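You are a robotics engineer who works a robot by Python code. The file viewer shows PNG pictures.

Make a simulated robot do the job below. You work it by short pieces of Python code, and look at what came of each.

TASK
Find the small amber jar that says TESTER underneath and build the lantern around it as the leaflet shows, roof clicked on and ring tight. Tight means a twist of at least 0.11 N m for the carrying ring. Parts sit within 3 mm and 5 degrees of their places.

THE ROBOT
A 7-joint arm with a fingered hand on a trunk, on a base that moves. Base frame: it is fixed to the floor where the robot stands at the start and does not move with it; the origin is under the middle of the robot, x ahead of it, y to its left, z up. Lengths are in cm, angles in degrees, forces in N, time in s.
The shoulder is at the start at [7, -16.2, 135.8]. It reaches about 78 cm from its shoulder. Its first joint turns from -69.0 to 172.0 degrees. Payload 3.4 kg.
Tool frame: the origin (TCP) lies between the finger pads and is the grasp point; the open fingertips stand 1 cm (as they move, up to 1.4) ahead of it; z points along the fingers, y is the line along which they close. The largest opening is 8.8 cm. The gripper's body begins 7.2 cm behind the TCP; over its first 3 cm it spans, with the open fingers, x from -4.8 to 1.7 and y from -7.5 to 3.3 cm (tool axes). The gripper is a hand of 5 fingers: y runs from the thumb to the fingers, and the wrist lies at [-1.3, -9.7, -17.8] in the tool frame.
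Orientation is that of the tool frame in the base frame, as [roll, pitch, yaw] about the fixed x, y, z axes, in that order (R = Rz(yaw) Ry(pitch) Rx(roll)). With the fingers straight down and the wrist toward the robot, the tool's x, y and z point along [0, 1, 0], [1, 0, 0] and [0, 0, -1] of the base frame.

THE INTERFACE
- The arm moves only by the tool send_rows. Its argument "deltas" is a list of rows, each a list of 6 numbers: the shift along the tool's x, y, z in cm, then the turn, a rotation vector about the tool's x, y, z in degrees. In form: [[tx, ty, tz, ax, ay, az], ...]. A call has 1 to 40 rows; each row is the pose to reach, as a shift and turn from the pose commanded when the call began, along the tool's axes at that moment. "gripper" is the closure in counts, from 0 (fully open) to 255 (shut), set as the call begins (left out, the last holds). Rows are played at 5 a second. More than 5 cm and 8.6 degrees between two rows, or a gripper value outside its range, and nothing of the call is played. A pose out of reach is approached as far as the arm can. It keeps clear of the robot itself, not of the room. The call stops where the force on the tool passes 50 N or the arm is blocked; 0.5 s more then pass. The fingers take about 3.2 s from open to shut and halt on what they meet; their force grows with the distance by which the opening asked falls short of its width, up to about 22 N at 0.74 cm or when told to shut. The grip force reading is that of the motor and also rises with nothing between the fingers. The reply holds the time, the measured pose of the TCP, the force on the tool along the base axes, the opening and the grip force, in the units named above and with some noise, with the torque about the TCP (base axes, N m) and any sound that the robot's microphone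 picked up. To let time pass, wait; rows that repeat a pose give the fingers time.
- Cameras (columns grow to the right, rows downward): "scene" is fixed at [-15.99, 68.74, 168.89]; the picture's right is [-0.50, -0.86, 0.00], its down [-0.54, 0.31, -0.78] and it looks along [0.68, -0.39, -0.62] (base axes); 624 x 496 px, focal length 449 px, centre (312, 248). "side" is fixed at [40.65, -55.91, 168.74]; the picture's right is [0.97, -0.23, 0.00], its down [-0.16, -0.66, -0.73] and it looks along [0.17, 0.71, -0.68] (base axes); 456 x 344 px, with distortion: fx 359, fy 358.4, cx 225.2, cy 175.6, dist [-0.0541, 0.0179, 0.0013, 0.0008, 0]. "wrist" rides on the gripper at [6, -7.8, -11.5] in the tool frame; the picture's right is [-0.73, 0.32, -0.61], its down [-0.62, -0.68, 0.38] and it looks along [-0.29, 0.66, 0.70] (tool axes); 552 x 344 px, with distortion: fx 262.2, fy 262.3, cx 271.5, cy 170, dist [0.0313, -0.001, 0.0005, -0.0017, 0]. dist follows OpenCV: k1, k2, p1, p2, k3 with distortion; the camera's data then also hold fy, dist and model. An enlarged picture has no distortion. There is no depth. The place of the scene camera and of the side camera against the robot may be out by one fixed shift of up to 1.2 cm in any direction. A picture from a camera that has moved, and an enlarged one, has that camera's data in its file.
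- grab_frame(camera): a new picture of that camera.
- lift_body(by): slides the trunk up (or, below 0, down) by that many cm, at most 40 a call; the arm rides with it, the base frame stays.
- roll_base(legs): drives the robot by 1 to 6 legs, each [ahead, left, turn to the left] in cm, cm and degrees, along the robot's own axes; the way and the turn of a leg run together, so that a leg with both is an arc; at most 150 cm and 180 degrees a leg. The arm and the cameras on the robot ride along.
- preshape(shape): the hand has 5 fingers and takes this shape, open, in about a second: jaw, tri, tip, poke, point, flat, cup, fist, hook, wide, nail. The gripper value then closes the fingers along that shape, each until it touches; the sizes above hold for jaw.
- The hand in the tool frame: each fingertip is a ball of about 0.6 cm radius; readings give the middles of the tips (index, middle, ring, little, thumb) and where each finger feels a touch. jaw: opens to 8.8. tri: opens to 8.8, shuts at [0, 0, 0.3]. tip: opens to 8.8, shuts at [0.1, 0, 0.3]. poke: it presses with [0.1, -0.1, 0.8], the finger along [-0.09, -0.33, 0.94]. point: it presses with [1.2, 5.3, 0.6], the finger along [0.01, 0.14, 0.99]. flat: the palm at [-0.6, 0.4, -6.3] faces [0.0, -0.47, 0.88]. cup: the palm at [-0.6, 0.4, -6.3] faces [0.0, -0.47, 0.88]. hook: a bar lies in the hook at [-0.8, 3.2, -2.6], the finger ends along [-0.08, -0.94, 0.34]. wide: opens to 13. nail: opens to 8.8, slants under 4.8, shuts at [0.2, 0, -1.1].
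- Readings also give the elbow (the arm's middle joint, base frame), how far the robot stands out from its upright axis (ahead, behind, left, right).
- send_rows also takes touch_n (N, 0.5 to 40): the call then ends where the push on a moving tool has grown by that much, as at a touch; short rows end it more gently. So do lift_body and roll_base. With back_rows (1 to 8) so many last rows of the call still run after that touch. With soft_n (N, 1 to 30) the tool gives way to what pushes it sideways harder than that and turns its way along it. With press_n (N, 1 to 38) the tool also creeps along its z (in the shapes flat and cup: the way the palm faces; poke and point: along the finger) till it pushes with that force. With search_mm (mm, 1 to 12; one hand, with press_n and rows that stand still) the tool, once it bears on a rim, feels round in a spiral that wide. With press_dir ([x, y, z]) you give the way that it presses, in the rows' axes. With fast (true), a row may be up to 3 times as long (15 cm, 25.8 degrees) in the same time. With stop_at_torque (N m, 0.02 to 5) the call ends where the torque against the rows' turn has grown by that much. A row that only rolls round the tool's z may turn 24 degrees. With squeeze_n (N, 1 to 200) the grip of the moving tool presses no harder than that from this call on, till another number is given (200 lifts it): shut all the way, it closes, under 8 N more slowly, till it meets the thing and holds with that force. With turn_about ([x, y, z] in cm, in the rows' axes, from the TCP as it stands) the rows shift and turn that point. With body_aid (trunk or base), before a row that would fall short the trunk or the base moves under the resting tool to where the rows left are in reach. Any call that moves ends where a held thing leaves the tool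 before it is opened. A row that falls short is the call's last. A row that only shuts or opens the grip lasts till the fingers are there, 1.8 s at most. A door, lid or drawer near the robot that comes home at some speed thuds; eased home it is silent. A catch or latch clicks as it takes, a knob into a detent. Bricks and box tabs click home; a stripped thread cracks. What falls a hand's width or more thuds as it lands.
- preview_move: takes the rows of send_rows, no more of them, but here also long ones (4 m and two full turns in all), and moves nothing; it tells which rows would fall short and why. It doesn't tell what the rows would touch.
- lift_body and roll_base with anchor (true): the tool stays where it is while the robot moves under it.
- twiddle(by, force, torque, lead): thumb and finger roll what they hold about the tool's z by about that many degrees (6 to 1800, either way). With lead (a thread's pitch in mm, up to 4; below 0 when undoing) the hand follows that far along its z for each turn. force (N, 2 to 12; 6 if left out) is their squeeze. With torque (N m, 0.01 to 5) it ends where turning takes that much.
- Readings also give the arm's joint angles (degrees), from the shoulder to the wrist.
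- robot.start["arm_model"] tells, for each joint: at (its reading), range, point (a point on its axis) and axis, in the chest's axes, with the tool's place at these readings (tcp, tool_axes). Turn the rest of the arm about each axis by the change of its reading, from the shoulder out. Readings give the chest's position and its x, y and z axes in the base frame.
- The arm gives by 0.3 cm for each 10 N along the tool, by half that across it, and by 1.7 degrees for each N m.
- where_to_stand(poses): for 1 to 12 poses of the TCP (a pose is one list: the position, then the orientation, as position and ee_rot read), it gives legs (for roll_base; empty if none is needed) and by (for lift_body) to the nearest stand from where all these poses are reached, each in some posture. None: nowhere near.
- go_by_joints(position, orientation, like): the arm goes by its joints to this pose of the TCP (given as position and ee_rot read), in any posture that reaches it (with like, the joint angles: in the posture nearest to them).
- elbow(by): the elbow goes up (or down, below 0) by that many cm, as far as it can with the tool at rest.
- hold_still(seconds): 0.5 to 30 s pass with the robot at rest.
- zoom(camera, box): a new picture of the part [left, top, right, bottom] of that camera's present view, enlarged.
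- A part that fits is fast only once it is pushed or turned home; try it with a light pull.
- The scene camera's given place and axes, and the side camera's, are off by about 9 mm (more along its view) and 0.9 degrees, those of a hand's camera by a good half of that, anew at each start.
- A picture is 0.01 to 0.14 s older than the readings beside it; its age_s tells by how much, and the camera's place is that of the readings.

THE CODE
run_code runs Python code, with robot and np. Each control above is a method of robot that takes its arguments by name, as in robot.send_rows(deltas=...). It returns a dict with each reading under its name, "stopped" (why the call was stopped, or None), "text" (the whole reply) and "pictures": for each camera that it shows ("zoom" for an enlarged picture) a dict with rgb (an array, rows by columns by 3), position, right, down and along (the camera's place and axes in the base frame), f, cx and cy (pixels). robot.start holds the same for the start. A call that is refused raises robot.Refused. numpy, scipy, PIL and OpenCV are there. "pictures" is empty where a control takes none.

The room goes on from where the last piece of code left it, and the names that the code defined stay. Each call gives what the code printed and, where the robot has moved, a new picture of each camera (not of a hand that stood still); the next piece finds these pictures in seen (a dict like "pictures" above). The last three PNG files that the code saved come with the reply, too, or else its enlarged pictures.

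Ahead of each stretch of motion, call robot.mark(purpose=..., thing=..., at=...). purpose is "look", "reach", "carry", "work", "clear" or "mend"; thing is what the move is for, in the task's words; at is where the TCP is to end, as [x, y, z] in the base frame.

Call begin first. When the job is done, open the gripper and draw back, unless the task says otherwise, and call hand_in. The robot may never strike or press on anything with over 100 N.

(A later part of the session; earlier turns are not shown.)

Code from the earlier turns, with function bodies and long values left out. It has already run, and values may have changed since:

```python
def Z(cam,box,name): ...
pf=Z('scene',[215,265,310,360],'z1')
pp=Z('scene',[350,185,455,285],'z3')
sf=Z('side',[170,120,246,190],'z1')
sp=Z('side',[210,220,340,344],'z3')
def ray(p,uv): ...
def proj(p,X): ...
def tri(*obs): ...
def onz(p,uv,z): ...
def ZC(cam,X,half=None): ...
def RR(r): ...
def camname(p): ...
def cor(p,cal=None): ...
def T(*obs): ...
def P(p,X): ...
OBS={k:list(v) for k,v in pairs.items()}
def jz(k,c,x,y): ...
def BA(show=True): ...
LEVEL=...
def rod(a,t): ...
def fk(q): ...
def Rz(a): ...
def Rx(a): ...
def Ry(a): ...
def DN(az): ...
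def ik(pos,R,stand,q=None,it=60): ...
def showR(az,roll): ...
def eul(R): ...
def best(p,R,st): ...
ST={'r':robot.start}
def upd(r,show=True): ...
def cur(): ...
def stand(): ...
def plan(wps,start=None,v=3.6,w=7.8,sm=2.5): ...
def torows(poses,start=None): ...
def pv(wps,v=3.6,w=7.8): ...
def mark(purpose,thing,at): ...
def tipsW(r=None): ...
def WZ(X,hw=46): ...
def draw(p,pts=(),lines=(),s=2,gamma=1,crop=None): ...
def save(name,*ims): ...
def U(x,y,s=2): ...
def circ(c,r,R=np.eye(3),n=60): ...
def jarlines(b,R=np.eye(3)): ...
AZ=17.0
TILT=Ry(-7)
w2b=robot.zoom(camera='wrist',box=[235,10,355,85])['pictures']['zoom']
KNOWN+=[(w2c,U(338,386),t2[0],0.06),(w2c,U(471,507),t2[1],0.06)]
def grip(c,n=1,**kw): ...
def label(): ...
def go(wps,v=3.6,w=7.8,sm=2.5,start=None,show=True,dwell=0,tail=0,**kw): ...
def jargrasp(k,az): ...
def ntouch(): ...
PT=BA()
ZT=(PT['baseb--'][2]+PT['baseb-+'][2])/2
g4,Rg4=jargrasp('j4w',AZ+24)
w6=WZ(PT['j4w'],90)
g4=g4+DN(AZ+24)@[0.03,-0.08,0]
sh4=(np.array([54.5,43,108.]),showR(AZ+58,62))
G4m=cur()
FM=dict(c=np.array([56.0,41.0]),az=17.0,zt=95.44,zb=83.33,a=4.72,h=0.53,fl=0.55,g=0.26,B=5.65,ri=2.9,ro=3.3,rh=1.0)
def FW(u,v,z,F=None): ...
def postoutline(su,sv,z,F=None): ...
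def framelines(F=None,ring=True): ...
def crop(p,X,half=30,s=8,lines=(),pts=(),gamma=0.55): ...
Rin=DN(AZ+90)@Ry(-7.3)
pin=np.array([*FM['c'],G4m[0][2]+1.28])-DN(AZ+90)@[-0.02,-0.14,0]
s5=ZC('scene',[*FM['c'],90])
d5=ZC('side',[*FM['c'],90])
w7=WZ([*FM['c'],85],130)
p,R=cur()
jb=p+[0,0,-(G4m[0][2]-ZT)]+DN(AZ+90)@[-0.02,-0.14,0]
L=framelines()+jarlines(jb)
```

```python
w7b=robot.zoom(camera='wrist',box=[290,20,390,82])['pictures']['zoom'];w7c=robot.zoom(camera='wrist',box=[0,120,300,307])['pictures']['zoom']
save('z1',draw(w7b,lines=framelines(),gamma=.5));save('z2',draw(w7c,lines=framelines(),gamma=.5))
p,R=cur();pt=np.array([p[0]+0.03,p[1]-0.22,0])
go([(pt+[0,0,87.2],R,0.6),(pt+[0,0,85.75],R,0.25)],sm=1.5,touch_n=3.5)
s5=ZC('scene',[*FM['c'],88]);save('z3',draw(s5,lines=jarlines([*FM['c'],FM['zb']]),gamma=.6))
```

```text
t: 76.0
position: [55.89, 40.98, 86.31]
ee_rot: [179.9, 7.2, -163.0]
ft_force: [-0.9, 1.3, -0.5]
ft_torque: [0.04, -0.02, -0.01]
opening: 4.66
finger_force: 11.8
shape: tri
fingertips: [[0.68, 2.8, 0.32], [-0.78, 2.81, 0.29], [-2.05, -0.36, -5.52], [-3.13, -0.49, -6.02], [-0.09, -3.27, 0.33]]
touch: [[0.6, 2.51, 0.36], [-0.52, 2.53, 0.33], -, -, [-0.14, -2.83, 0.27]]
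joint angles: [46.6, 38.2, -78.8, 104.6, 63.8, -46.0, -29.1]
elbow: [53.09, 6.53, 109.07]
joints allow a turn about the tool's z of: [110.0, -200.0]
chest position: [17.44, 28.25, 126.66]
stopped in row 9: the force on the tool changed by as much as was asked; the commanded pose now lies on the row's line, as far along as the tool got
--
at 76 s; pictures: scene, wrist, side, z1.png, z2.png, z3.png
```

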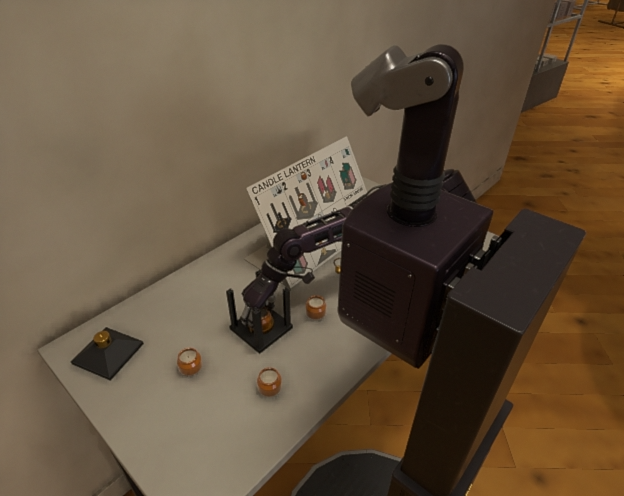

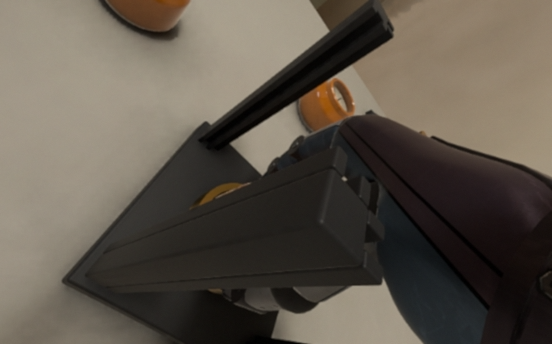

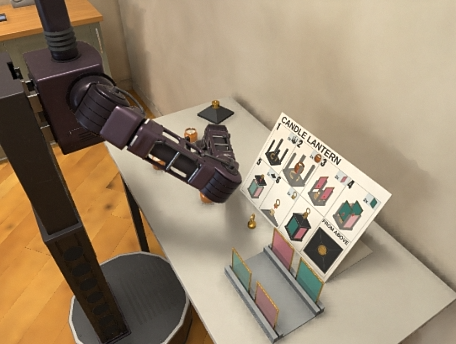

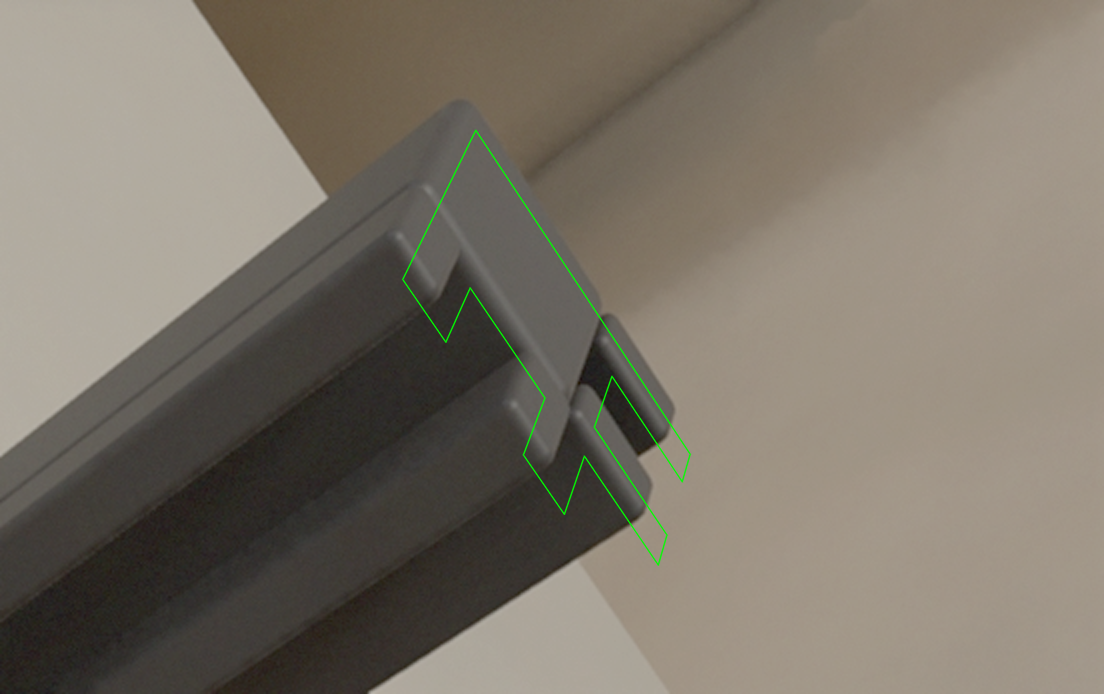

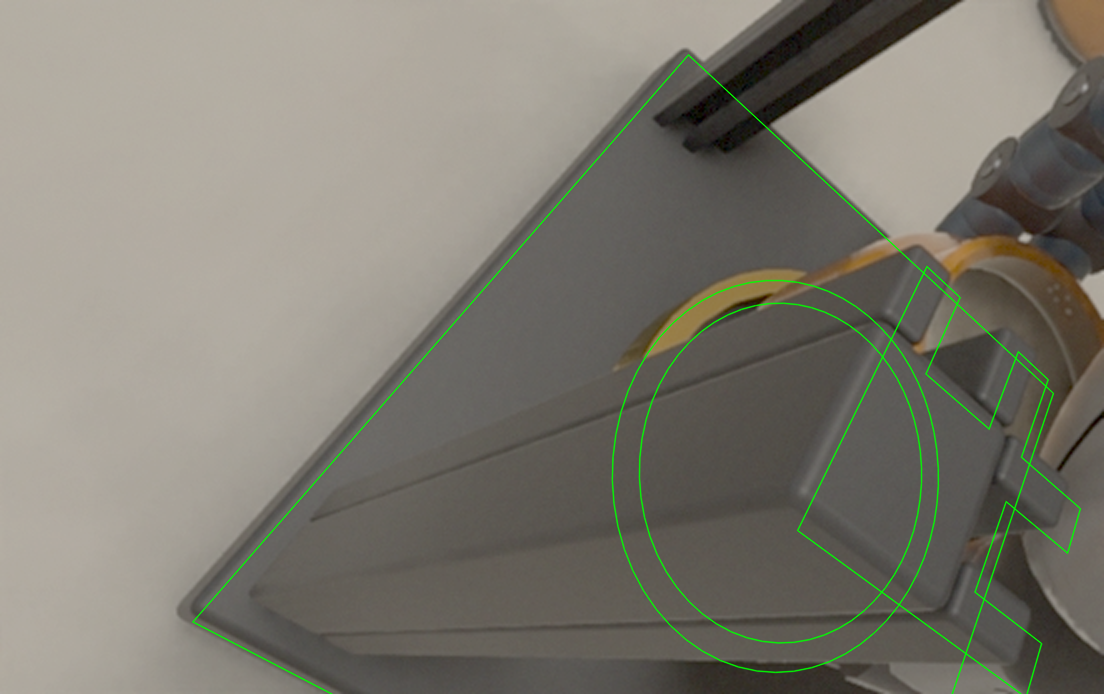

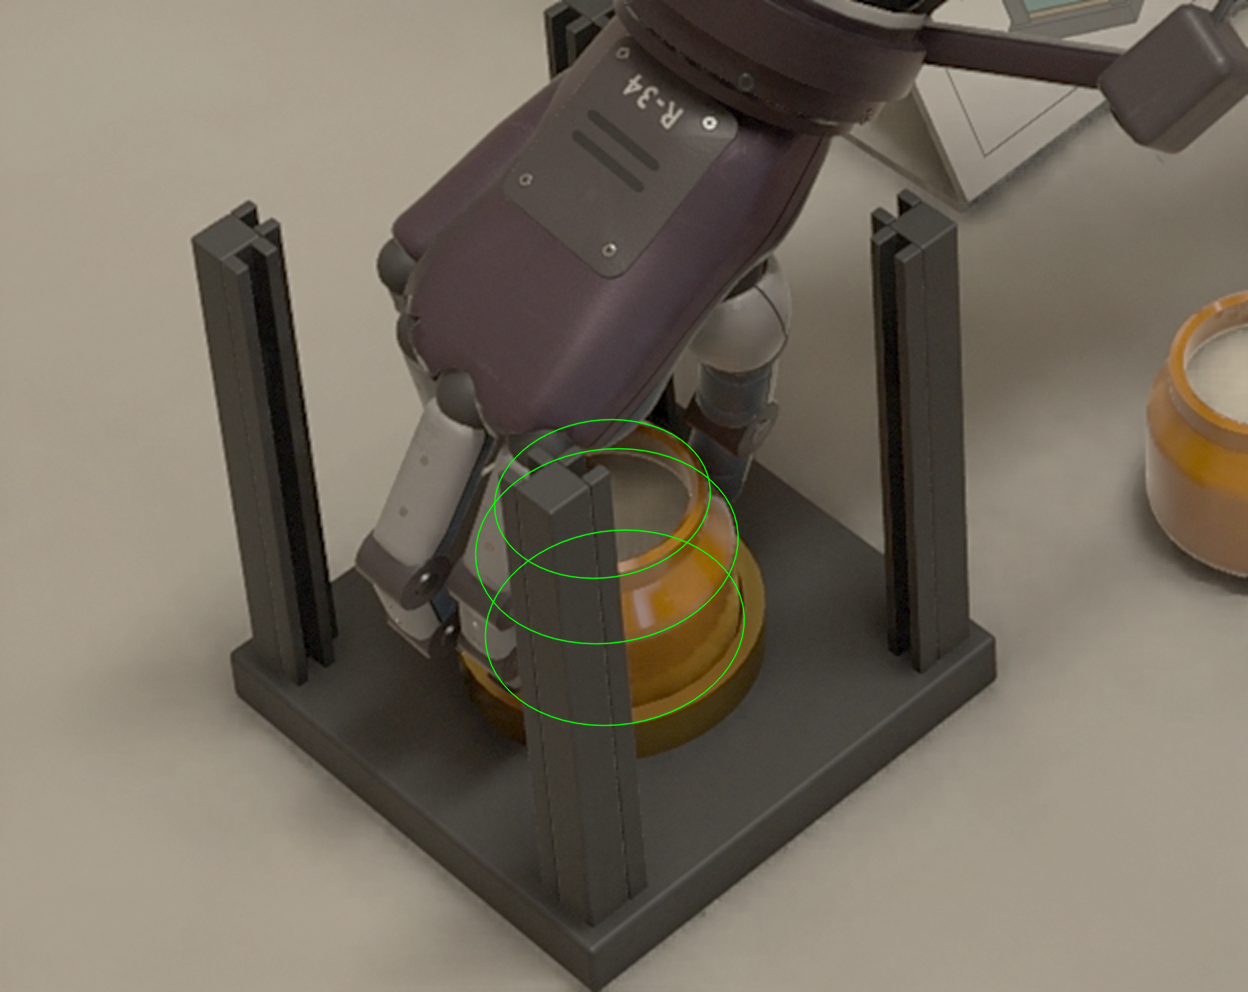

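```python
p,R=cur();dv=Rz(AZ)@[0,1,0];du=Rz(AZ)@[1,0,0]
go([(p+0.14*dv-0.03*du+[0,0,-0.1],R,0.15),(p+0.14*dv-0.03*du+[0,0,-0.45],R,0.12)],sm=0.5,touch_n=4,tail=2)
s5=ZC('scene',[*FM['c'],88]);save('z3',draw(s5,lines=jarlines([*FM['c'],FM['zb']])+framelines(ring=False),gamma=.6))
```

```text
t: 77.4
position: [55.82, 41.11, 86.27]
ee_rot: [179.9, 7.2, -163.0]
ft_force: [-0.6, 0.5, 0.5]
ft_torque: [-0.02, -0.02, 0.01]
opening: 4.66
finger_force: 12.5
shape: tri
fingertips: [[0.68, 2.8, 0.32], [-0.78, 2.81, 0.29], [-2.05, -0.36, -5.52], [-3.13, -0.49, -6.02], [-0.09, -3.27, 0.33]]
touch: [[0.58, 2.47, 0.33], [-0.65, 2.47, 0.33], -, -, [-0.18, -2.77, 0.29]]
joint angles: [46.6, 38.1, -78.8, 104.6, 63.7, -46.0, -29.0]
elbow: [53.15, 6.19, 109.02]
joints allow a turn about the tool's z of: [110.0, -200.0]
chest position: [17.43, 28.25, 126.66]
stopped in row 4: the force on the tool changed by as much as was asked; the commanded pose now lies on the row's line, as far along as the tool got
--
at 77 s; pictures: scene, wrist, side, z3.png
```

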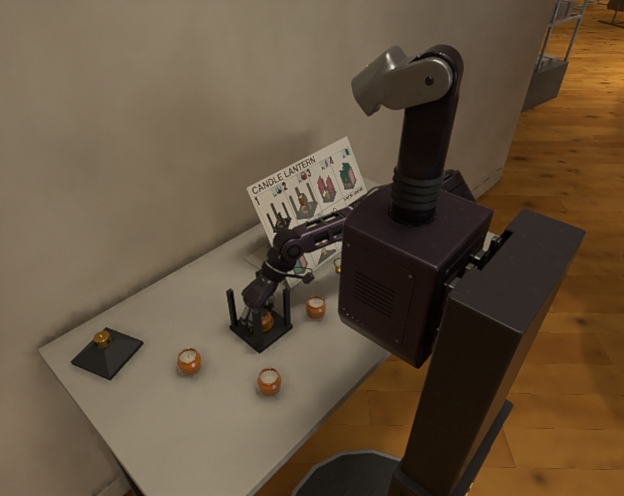

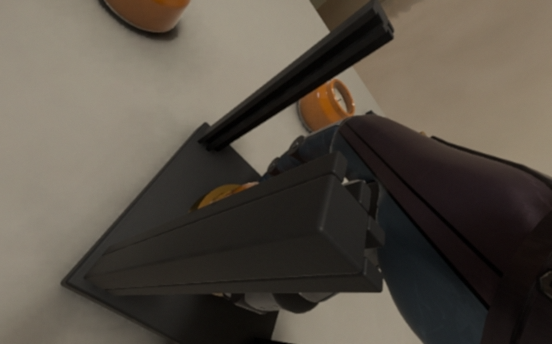

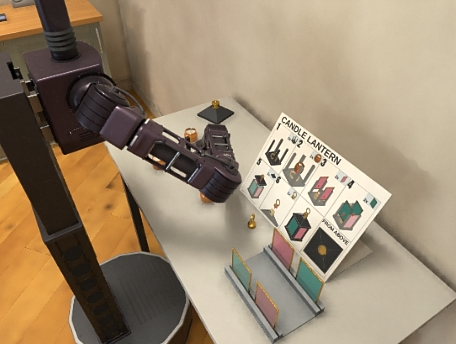

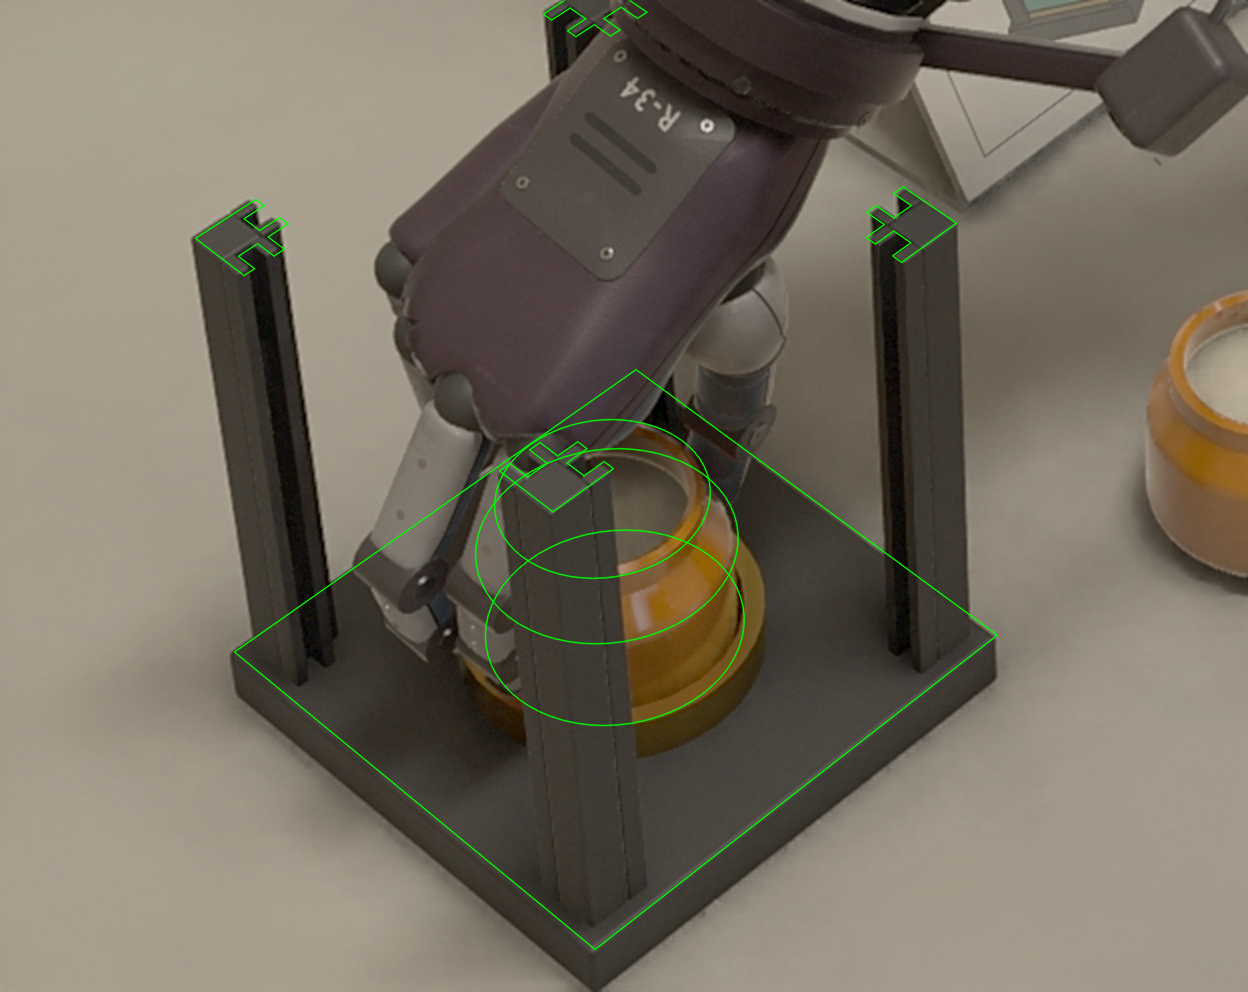

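```python
p,R=cur()
PK1=PT['pinkfarL']-4.1*dv;print(PK1)
mark('clear','TESTER jar',p+[0,0,14])
grip(62)
mark('reach','first pink pane',PK1+[0,0,-1])
wps=[(p+[0,0,4],R,1.8),(p+[0,0,15],R),(PK1+[0,0,7.5]+3*dv,DN(AZ)),(PK1+[0,0,3.5],DN(AZ))]
pv(wps)
go(wps)
s5=ZC('scene',[*FM['c'],88]);d5=ZC('side',[*FM['c'],88]);L=jarlines([*FM['c'],FM['zb']])+framelines(ring=False)
save('z1',draw(s5,[[*FM['c'],FM['zb']+4.25]],lines=L,gamma=.6))
w8=WZ(PK1+[0,0,-5],130);d8=ZC('side',PK1+[0,0,-3],50)
save('z2',draw(w8,[PT['pinkfarL'],PT['pinkfarL']-8.2*dv],gamma=.7));save('z3',draw(d8,[PT['pinkfarL'],PT['pinkfarL']-8.2*dv,*tipsW()],gamma=.8))
```

```text
[68.01 -3.46 94.43]
t: 78.7
position: [55.84, 41.11, 86.23]
ee_rot: [179.9, 7.2, -163.0]
ft_force: [0.2, 0.2, 0.8]
mean force: [-0.23, 0.01, 0.17]
ft_torque: [-0.01, 0.01, -0.02]
opening: 6.85
finger_force: 0.1
shape: tri
fingertips: [[0.69, 3.89, 0.36], [-0.86, 3.85, 0.41], [-2.06, -0.62, -4.71], [-2.99, -0.63, -5.36], [0.02, -3.96, 0.37]]
joint angles: [46.5, 38.1, -78.8, 104.5, 63.7, -46.0, -29.0]
elbow: [53.17, 6.34, 109.26]
joints allow a turn about the tool's z of: [110.0, -200.0]
chest position: [17.43, 28.25, 126.67]
--
22 rows: every row is in reach
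fingertips at the last pose, as now bent (base frame): [[71.5, -1.6, 97.5], [72.0, -3.1, 97.5], [68.0, -5.6, 102.6], [68.2, -6.5, 103.3], [64.2, -4.6, 97.6]]
t: 84.3
position: [68.18, -3.43, 97.96]
ee_rot: [179.8, -0.3, 107.4]
ft_force: [0.3, 0.3, -0.4]
ft_torque: [0.0, -0.02, -0.03]
opening: 6.84
finger_force: 0.0
shape: tri
fingertips: [[0.69, 3.89, 0.36], [-0.86, 3.85, 0.41], [-2.06, -0.62, -4.71], [-3.15, -0.73, -5.33], [0.02, -3.96, 0.37]]
joint angles: [41.8, 101.7, -74.1, 106.0, 76.9, -20.9, 18.8]
elbow: [37.66, -13.99, 129.97]
joints allow a turn about the tool's z of: [0.0, 0.0]
chest position: [17.44, 28.09, 126.79]
--
at 84 s; pictures: scene, wrist, side, z1.png, z2.png, z3.png
```

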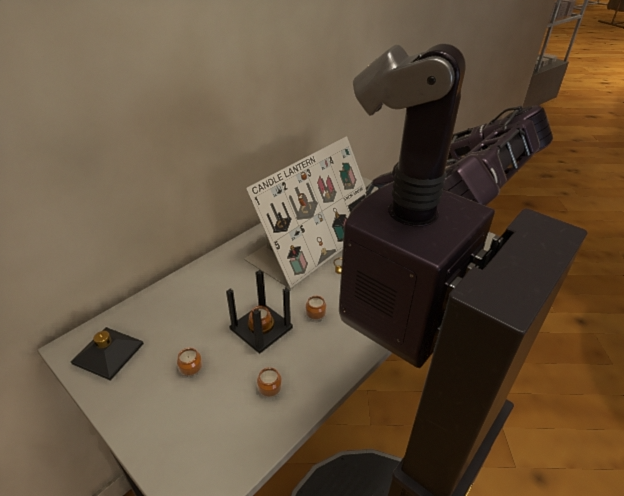

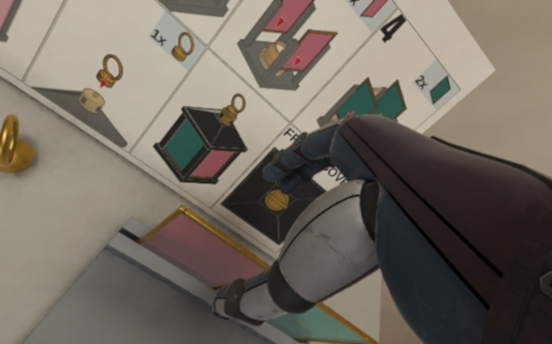

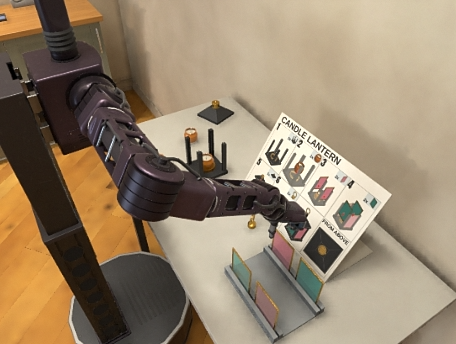

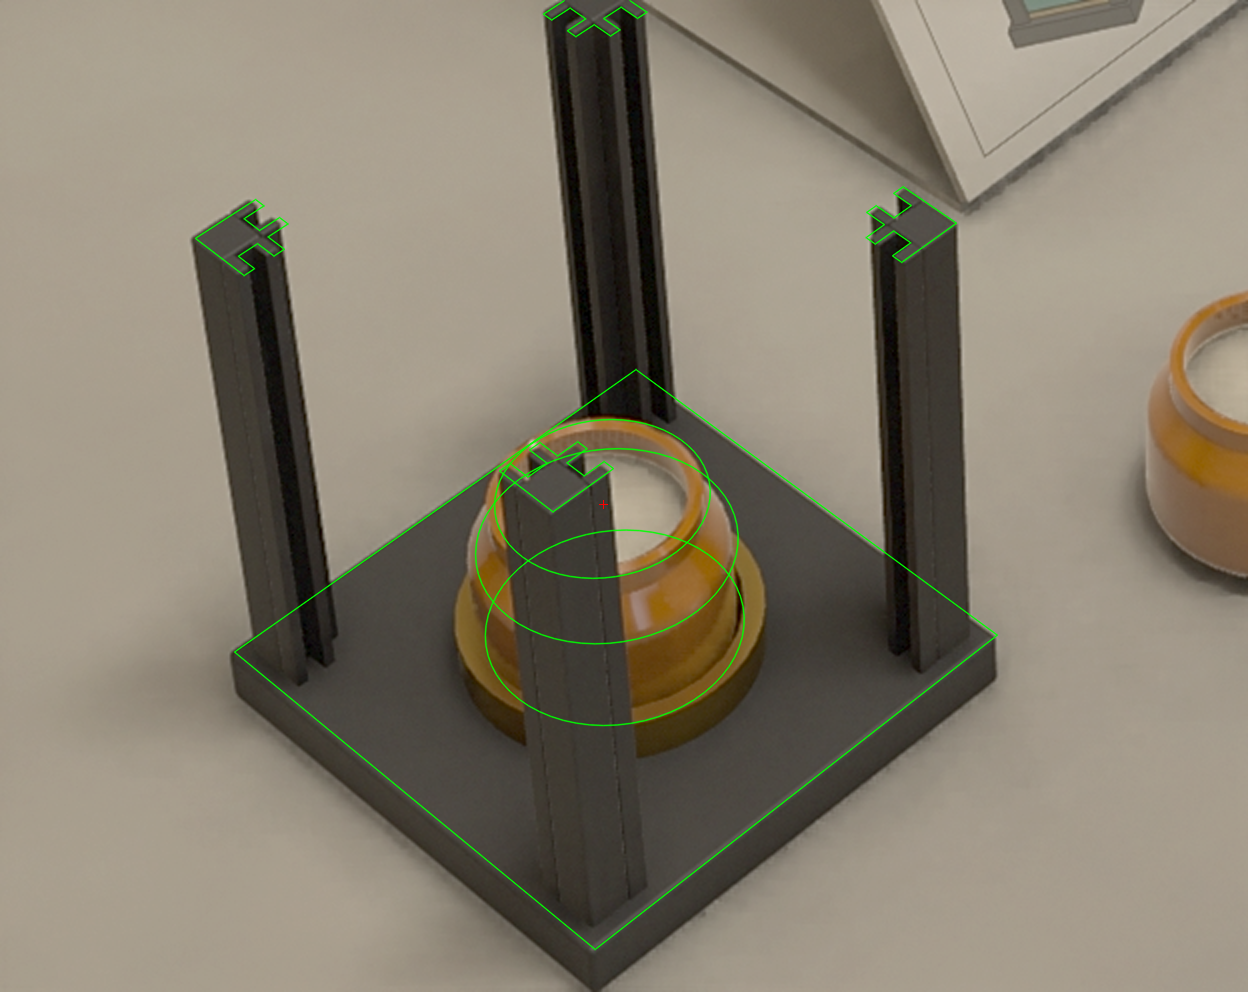

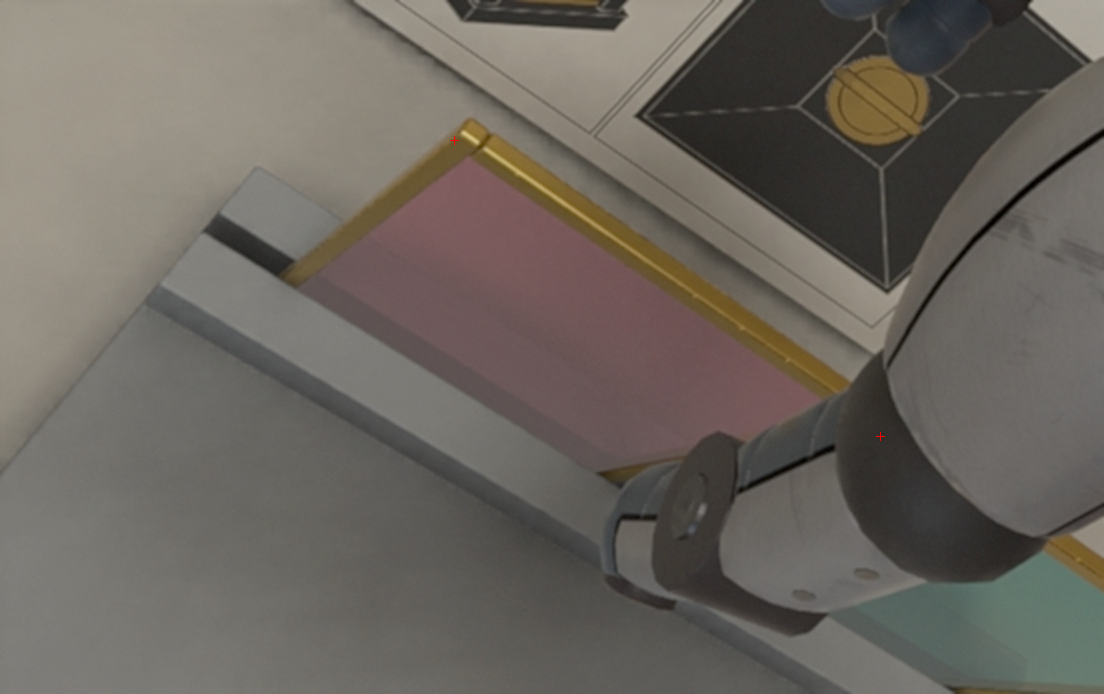

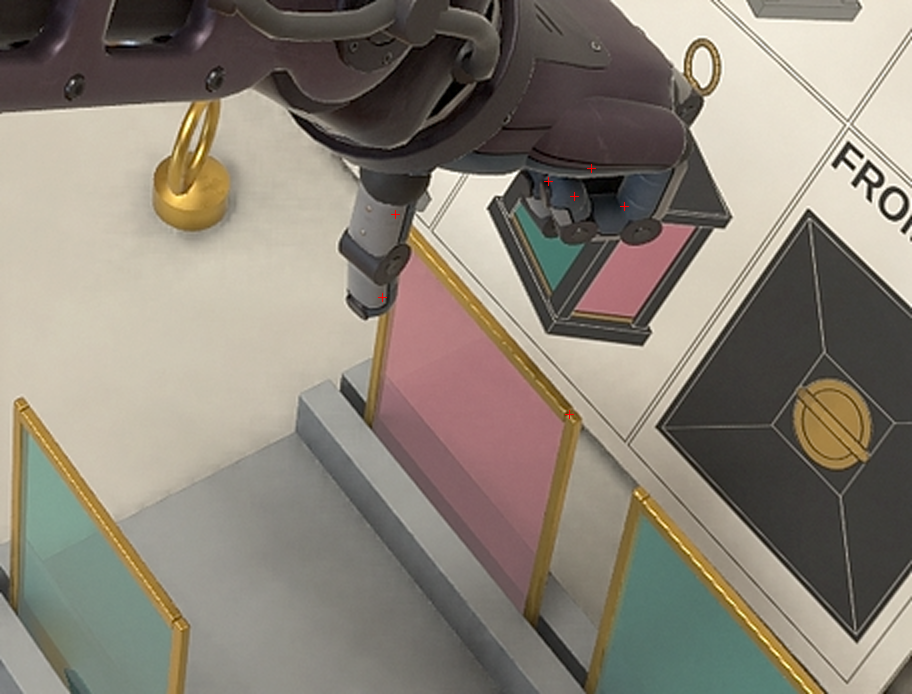

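```python
for k,(su,sv) in {'post++':(1,1),'post+-':(1,-1),'post--':(-1,-1),'post-+':(-1,1)}.items():
    X=FW(su*5.26,sv*5.26,FM['zt']);OBS[k]=[(pf,P(pf,X)+[-0.3,0.3]),(sf,P(sf,X)+[-0.4,0])]
OBS['post--']+=[(w2b,U(258,395)),(w7,U(523,393))];OBS['post-+'].append((w7b,U(462,92)));OBS['post+-'].append((w2b,U(1026,479)))
OBS['base--'].append((w7c,U(190,613)));OBS['base-+'].append((w7c,U(685,48)))
OBS['pinkfarL'].append((w8,U(473,130)));OBS['pinkfarR']=[(pp,(239,121)),(d8,U(574,415))];LEVEL[2].append('pinkfarR')
OBS.pop('tabc');KNOWN.append((d8,U(374,295),tipsW()[4],0.15))
PT=BA();ZT=(PT['baseb--'][2]+PT['baseb-+'][2])/2
ks=['pinkfarL','pinkfarR','grfarL','grfarR','grnearL','grnearR','pinknearL','pinknearR']
save('z1',np.vstack([np.hstack([crop(p,PT[k],13,6,pts=[PT[k]],gamma=.8)[0] for k in ks]) for p in(pp,sp)]))
FCt=np.mean([PT[k] for k in LEVEL[0]],0);print(FCt);FM['c']=FCt[:2];FM['zt']=FCt[2];FM['zb']=PT['base--'][2]
d=PT['post+-']+PT['post++']-PT['post--']-PT['post-+'];e=PT['post-+']+PT['post++']-PT['post--']-PT['post+-'];print(np.linalg.norm(d)/4,np.linalg.norm(e)/4,np.degrees(np.arctan2(d[1],d[0])),np.degrees(np.arctan2(e[1],e[0])))
save('z2',draw(d5,[[*FM['c'],FM['zb']+4.25]],lines=jarlines([*FM['c'],FM['zb']])+framelines(ring=False),gamma=.7))
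```

```text
{'scene': array([ 0.42, -0.45, -0.12, -0.23,  0.01, -0.41]), 'side': array([-0.44, -0.25, -0.47,  0.39,  0.  , -0.05]), 'wrist': array([ 0.61, -0.42,  0.31, -0.02, -0.3 ,  0.51])} rms 0.5910785196174323
post++ [59.45 47.52 95.39] 0.0
post+- [62.54 37.46 95.38] 0.03
post-- [52.47 34.41 95.38] 0.06
post-+ [49.37 44.45 95.39] 0.03
base-+ [48.91 44.69 83.37] 0.04
base-- [52.19 33.95 83.36] 0.14
baseb-+ [48.92 44.73 82.06] 0.04
baseb-- [52.22 33.95 82.09] 0.04
stud [66.81 76.03 89.22] 0.08
roof-- [65.72 68.04 83.11] 0.05
roof-+ [58.75 77.09 83.1 ] 0.04
roof+- [74.88 74.95 83.1 ] 0.02
pinkfarL [66.94  0.4  94.45] 0.14
grfarL [ 70.22 -10.25  94.44] 0.09
grfarR [ 72.65 -18.06  94.44] 0.12
grnearL [54.54 -3.58 94.44] 0.03
grnearR [ 56.88 -11.44  94.46] 0.05
pinknearL [ 57.75 -14.15  94.45] 0.04
pinknearR [ 60.14 -21.94  94.44] 0.04
j1w [53.72 26.26 86.32] 0.08
j2w [39.47 46.6  86.33] 0.05
j3w [53.27 60.   86.33] 0.04
j4w [78.27 50.21 86.33] 0.05
base+- [63.03 37.28 83.36] 0.1
leafc [65.57 27.19 83.02] 0.08
pinkfarR [69.34 -7.51 94.45] 0.01
[55.96 40.96 95.38]
5.264601515211866 5.259903581381873 16.895776429697467 107.1123212716893
at 84 s; pictures: z1.png, z2.png
```

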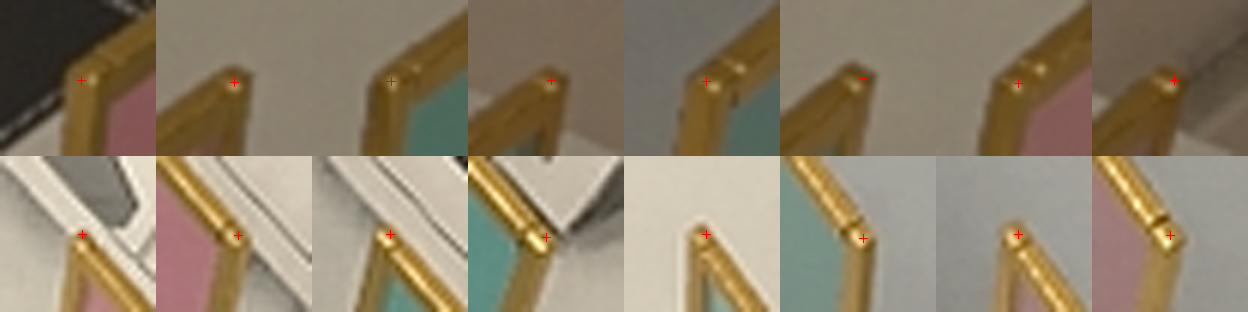

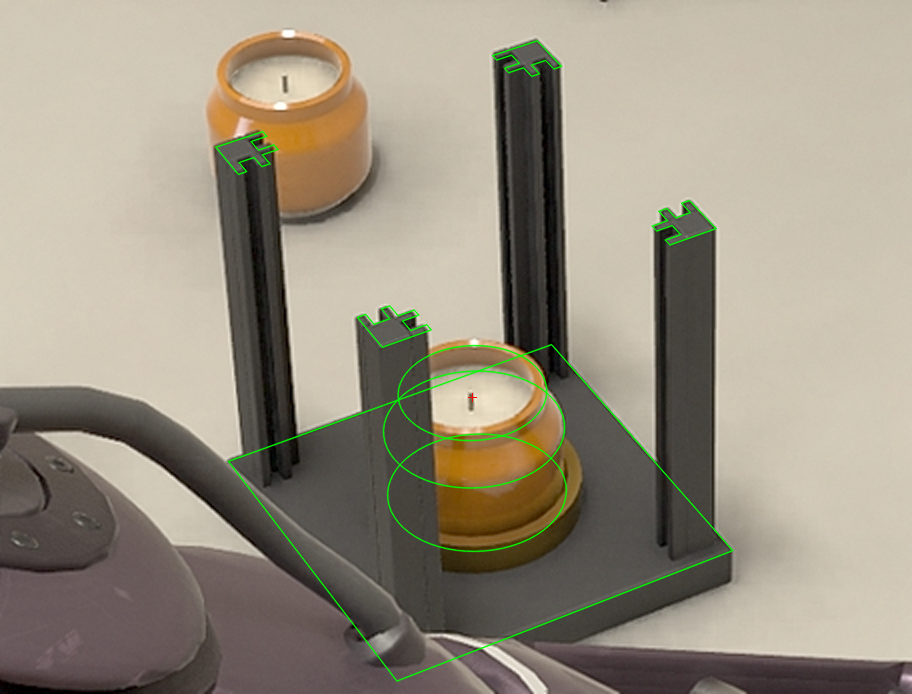

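```python
def panegrasp(k): 
    c=(PT[k+'L']+PT[k+'R'])/2;return c+[0,0,-1.25],DN(AZ)
gp,Rp=panegrasp('pinkfar');print(gp)
go([(gp+[0,0,2.5],Rp,1.0),(gp,Rp,0.5)],sm=2,gripper=205)
w8=WZ(gp+[0,0,-3],130);d8=ZC('side',gp+[0,0,-3],45)
save('z2',draw(w8,[PT['pinkfarL'],*tipsW()],gamma=.7));save('z3',draw(d8,[PT['pinkfarR'],*tipsW()],gamma=.8))
```

```text
[68.14 -3.56 93.2 ]
t: 86.5
position: [68.09, -3.48, 93.13]
ee_rot: [-179.8, 0.0, 106.9]
ft_force: [-0.4, 0.6, -0.1]
ft_torque: [0.02, -0.02, 0.02]
opening: 1.73
finger_force: 0.0
shape: tri
fingertips: [[0.7, 1.48, 0.28], [-0.8, 1.5, 0.3], [-2.09, -0.53, -4.64], [-3.14, -0.54, -5.25], [0.02, -1.5, 0.26]]
joint angles: [40.0, 96.4, -79.1, 101.3, 65.5, -15.5, 28.3]
elbow: [39.97, -13.47, 127.62]
joints allow a turn about the tool's z of: [0.0, 0.0]
chest position: [17.44, 28.09, 126.79]
--
at 87 s; pictures: scene, wrist, side, z2.png, z3.png
```

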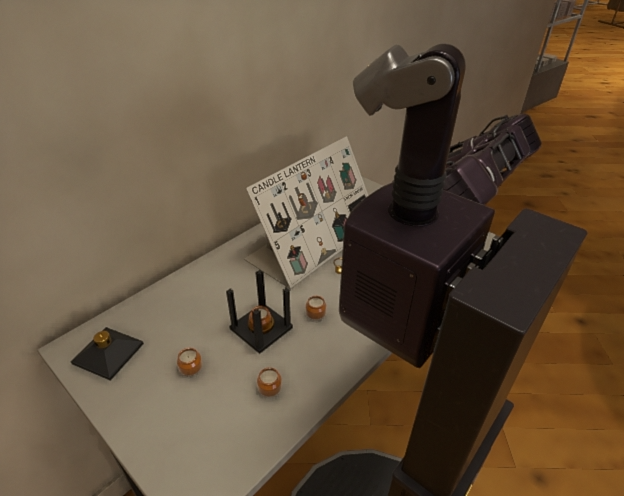

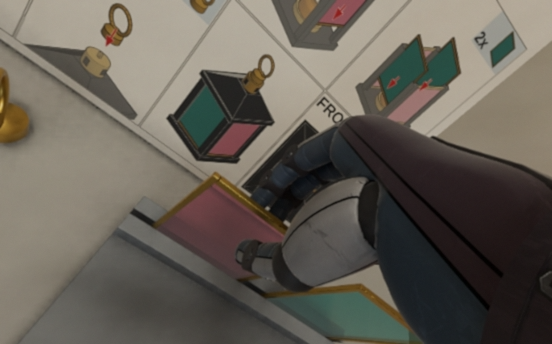

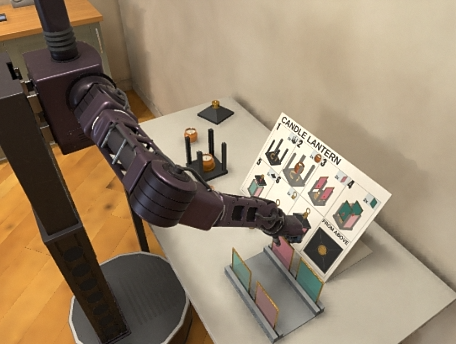

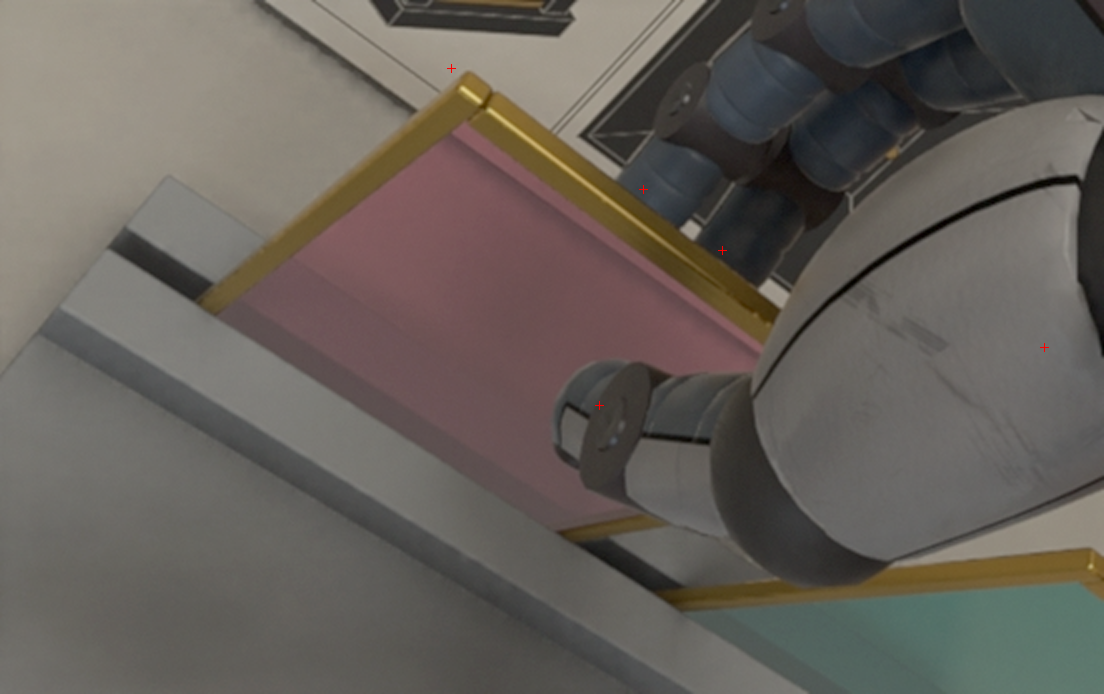

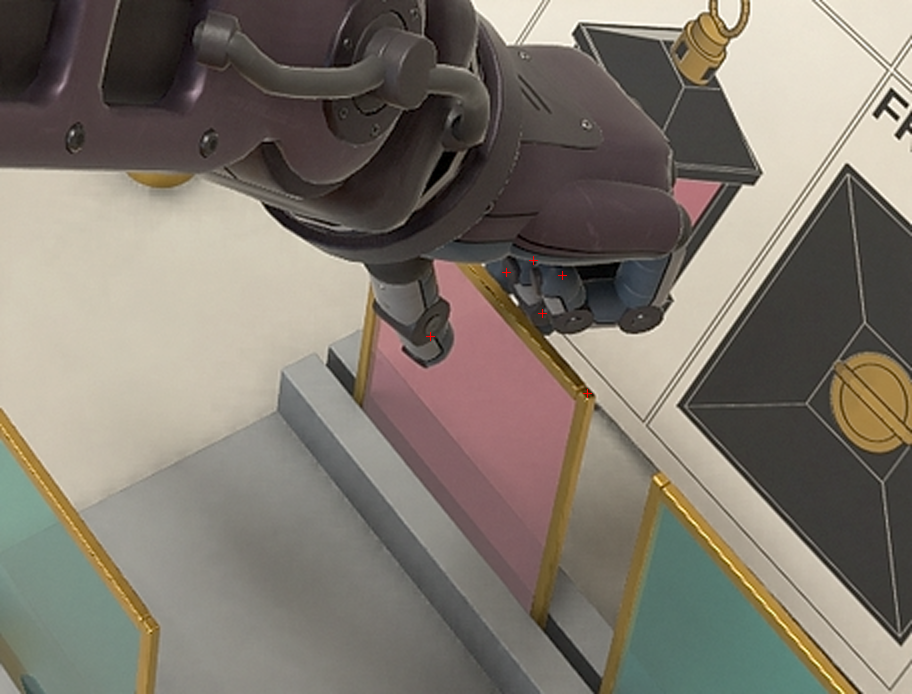

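```python
p,R=cur();print(R.T@(onz(cor(w8),U(472,86),94.45)-p))
grip(255,squeeze_n=14)
w9=WZ(gp+[0,0,-3],130);d9=ZC('side',gp+[0,0,-3],45);GP=cur()
save('z2',draw(w9,[PT['pinkfarL'],*tipsW()],gamma=.7));save('z3',draw(d9,[PT['pinkfarR'],*tipsW()],gamma=.8))
```

```text
[ 3.74 -0.01 -1.32]
t: 88.0
position: [68.1, -3.49, 93.12]
ee_rot: [-179.8, 0.0, 106.9]
ft_force: [0.6, -0.4, 0.4]
mean force: [0.13, -0.16, 0.3]
ft_torque: [0.04, -0.01, 0.0]
opening: 0.0
finger_force: 13.9
shape: tri
fingertips: [[0.74, 0.51, 0.4], [-0.77, 0.51, 0.32], [-2.09, -0.59, -4.97], [-2.98, -0.67, -5.5], [-0.03, -0.55, 0.22]]
touch: [[0.71, 0.19, 0.47], [-0.83, 0.26, 0.32], -, -, [0.06, -0.16, 0.21]]
joint angles: [40.0, 96.4, -79.1, 101.3, 65.4, -15.5, 28.4]
elbow: [39.76, -13.44, 127.55]
joints allow a turn about the tool's z of: [0.0, 0.0]
chest position: [17.45, 28.08, 126.79]
--
at 88 s; pictures: scene, wrist, side, z2.png, z3.png
```

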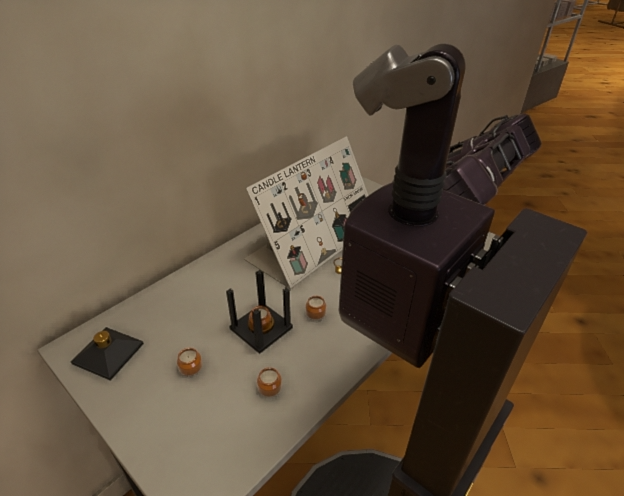

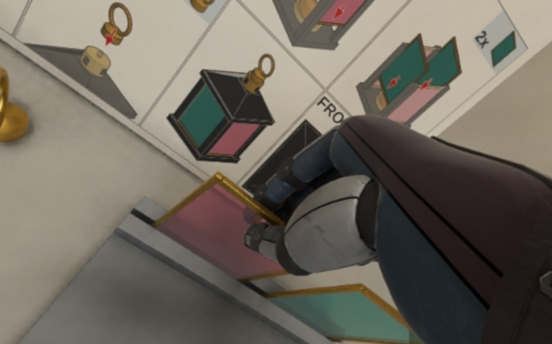

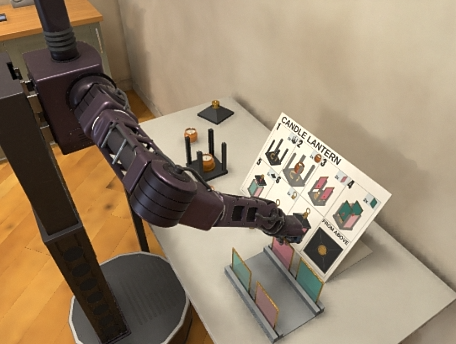

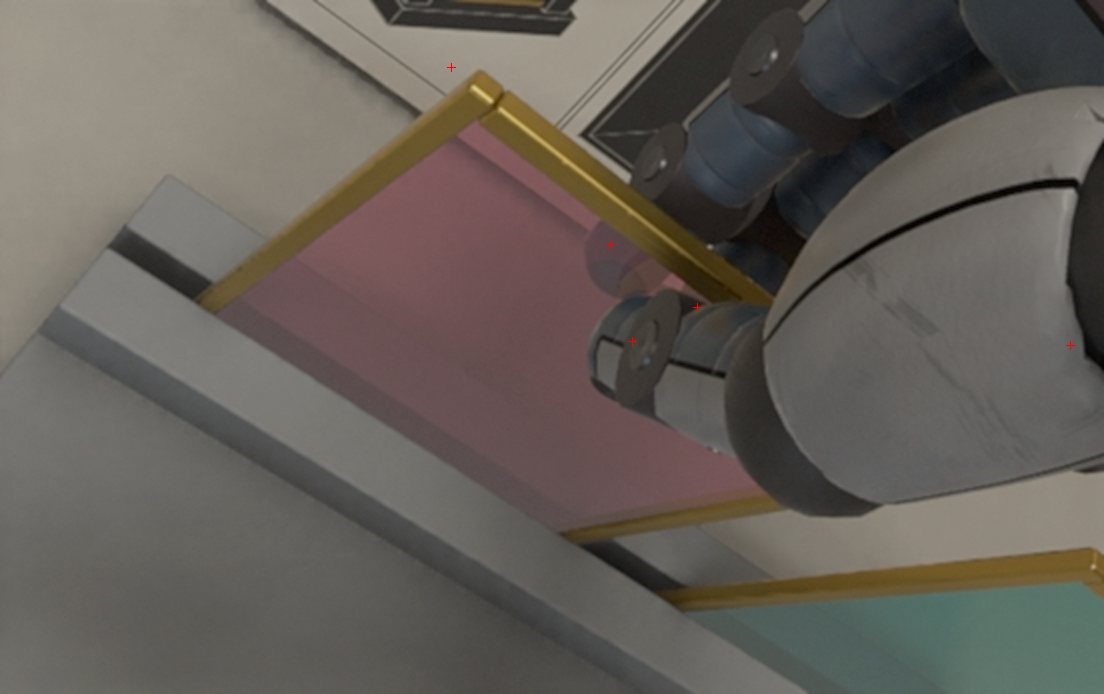

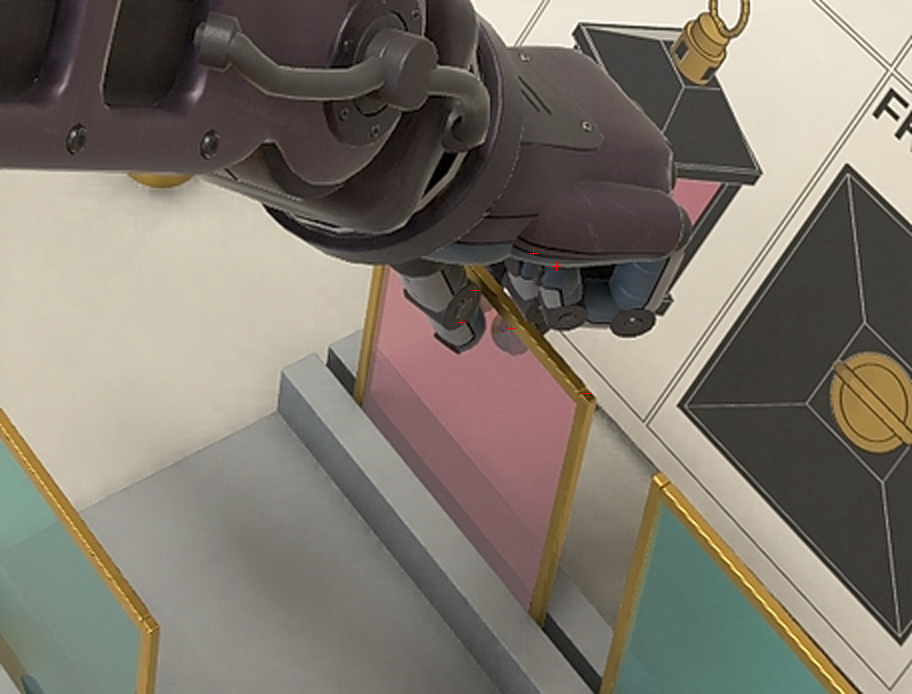

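```python
slotL=FW(0,4.76,FM['zt']);RV=DN(AZ+90)
tp=slotL+[0,0,11.9]+RV@[0.35,0,0]
wps=[(gp+[0,0,4],Rp,1.5),(gp+[0,0,9],Rp),(gp+8*dv+[0,0,16.5],DN(AZ+15)),(tp+[0,0,2.2],RV),(tp,RV,1.2)]
pv(wps)
mark('carry','first pink pane',slotL+[0,0,-1.3])
go(wps,start=ST['cmd'])
PW,PH,PTH=8.4,11.95,0.35
def panelines(c,R):
    # c: middle of the bottom edge; R: x along width, y normal, z down
    return [np.array([c+R@[sx*PW/2,y,z] for sx,z in[(1,0),(-1,0),(-1,-PH),(1,-PH),(1,0)]]) for y in(-PTH/2,PTH/2)]
def views(X):
    return ZC('scene',X+[0,0,4.5]),ZC('side',X+[0,0,4.5]),WZ(X,75),robot.zoom(camera='wrist',box=[110,160,350,310])['pictures']['zoom']
V=views(slotL);p,R=cur();L=panelines(p+R@[-0.35,0,10.65],R)+framelines(ring=False)[:4]
save('z1',draw(V[0],lines=L,gamma=.6));save('z2',draw(V[1],lines=L,gamma=.7));save('z3',draw(V[2],lines=L,gamma=.6))
```

```text
24 rows: every row is in reach
fingertips at the last pose, as now bent (base frame): [[53.5, 45.7, 106.6], [54.9, 46.1, 106.7], [56.5, 45.5, 112.0], [57.3, 45.8, 112.5], [54.5, 44.9, 106.8]]
t: 93.9
position: [54.46, 45.44, 106.85]
ee_rot: [-179.8, -0.1, -163.6]
ft_force: [-0.1, 0.1, -0.6]
ft_torque: [-0.01, 0.01, 0.01]
opening: 0.0
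finger_force: 14.5
shape: tri
fingertips: [[0.64, 0.5, 0.29], [-0.77, 0.51, 0.32], [-2.12, -0.43, -5.37], [-3.04, -0.52, -5.93], [-0.03, -0.55, 0.22]]
touch: [[0.66, 0.17, 0.29], [-0.78, 0.21, 0.28], -, -, [-0.05, -0.19, 0.17]]
joint angles: [71.2, 32.0, -70.7, 114.5, 84.4, -68.2, -8.9]
elbow: [58.8, 11.07, 119.12]
joints allow a turn about the tool's z of: [180.0, -90.0]
chest position: [17.41, 28.43, 126.75]
--
at 94 s; pictures: scene, wrist, side, z1.png, z2.png, z3.png
```

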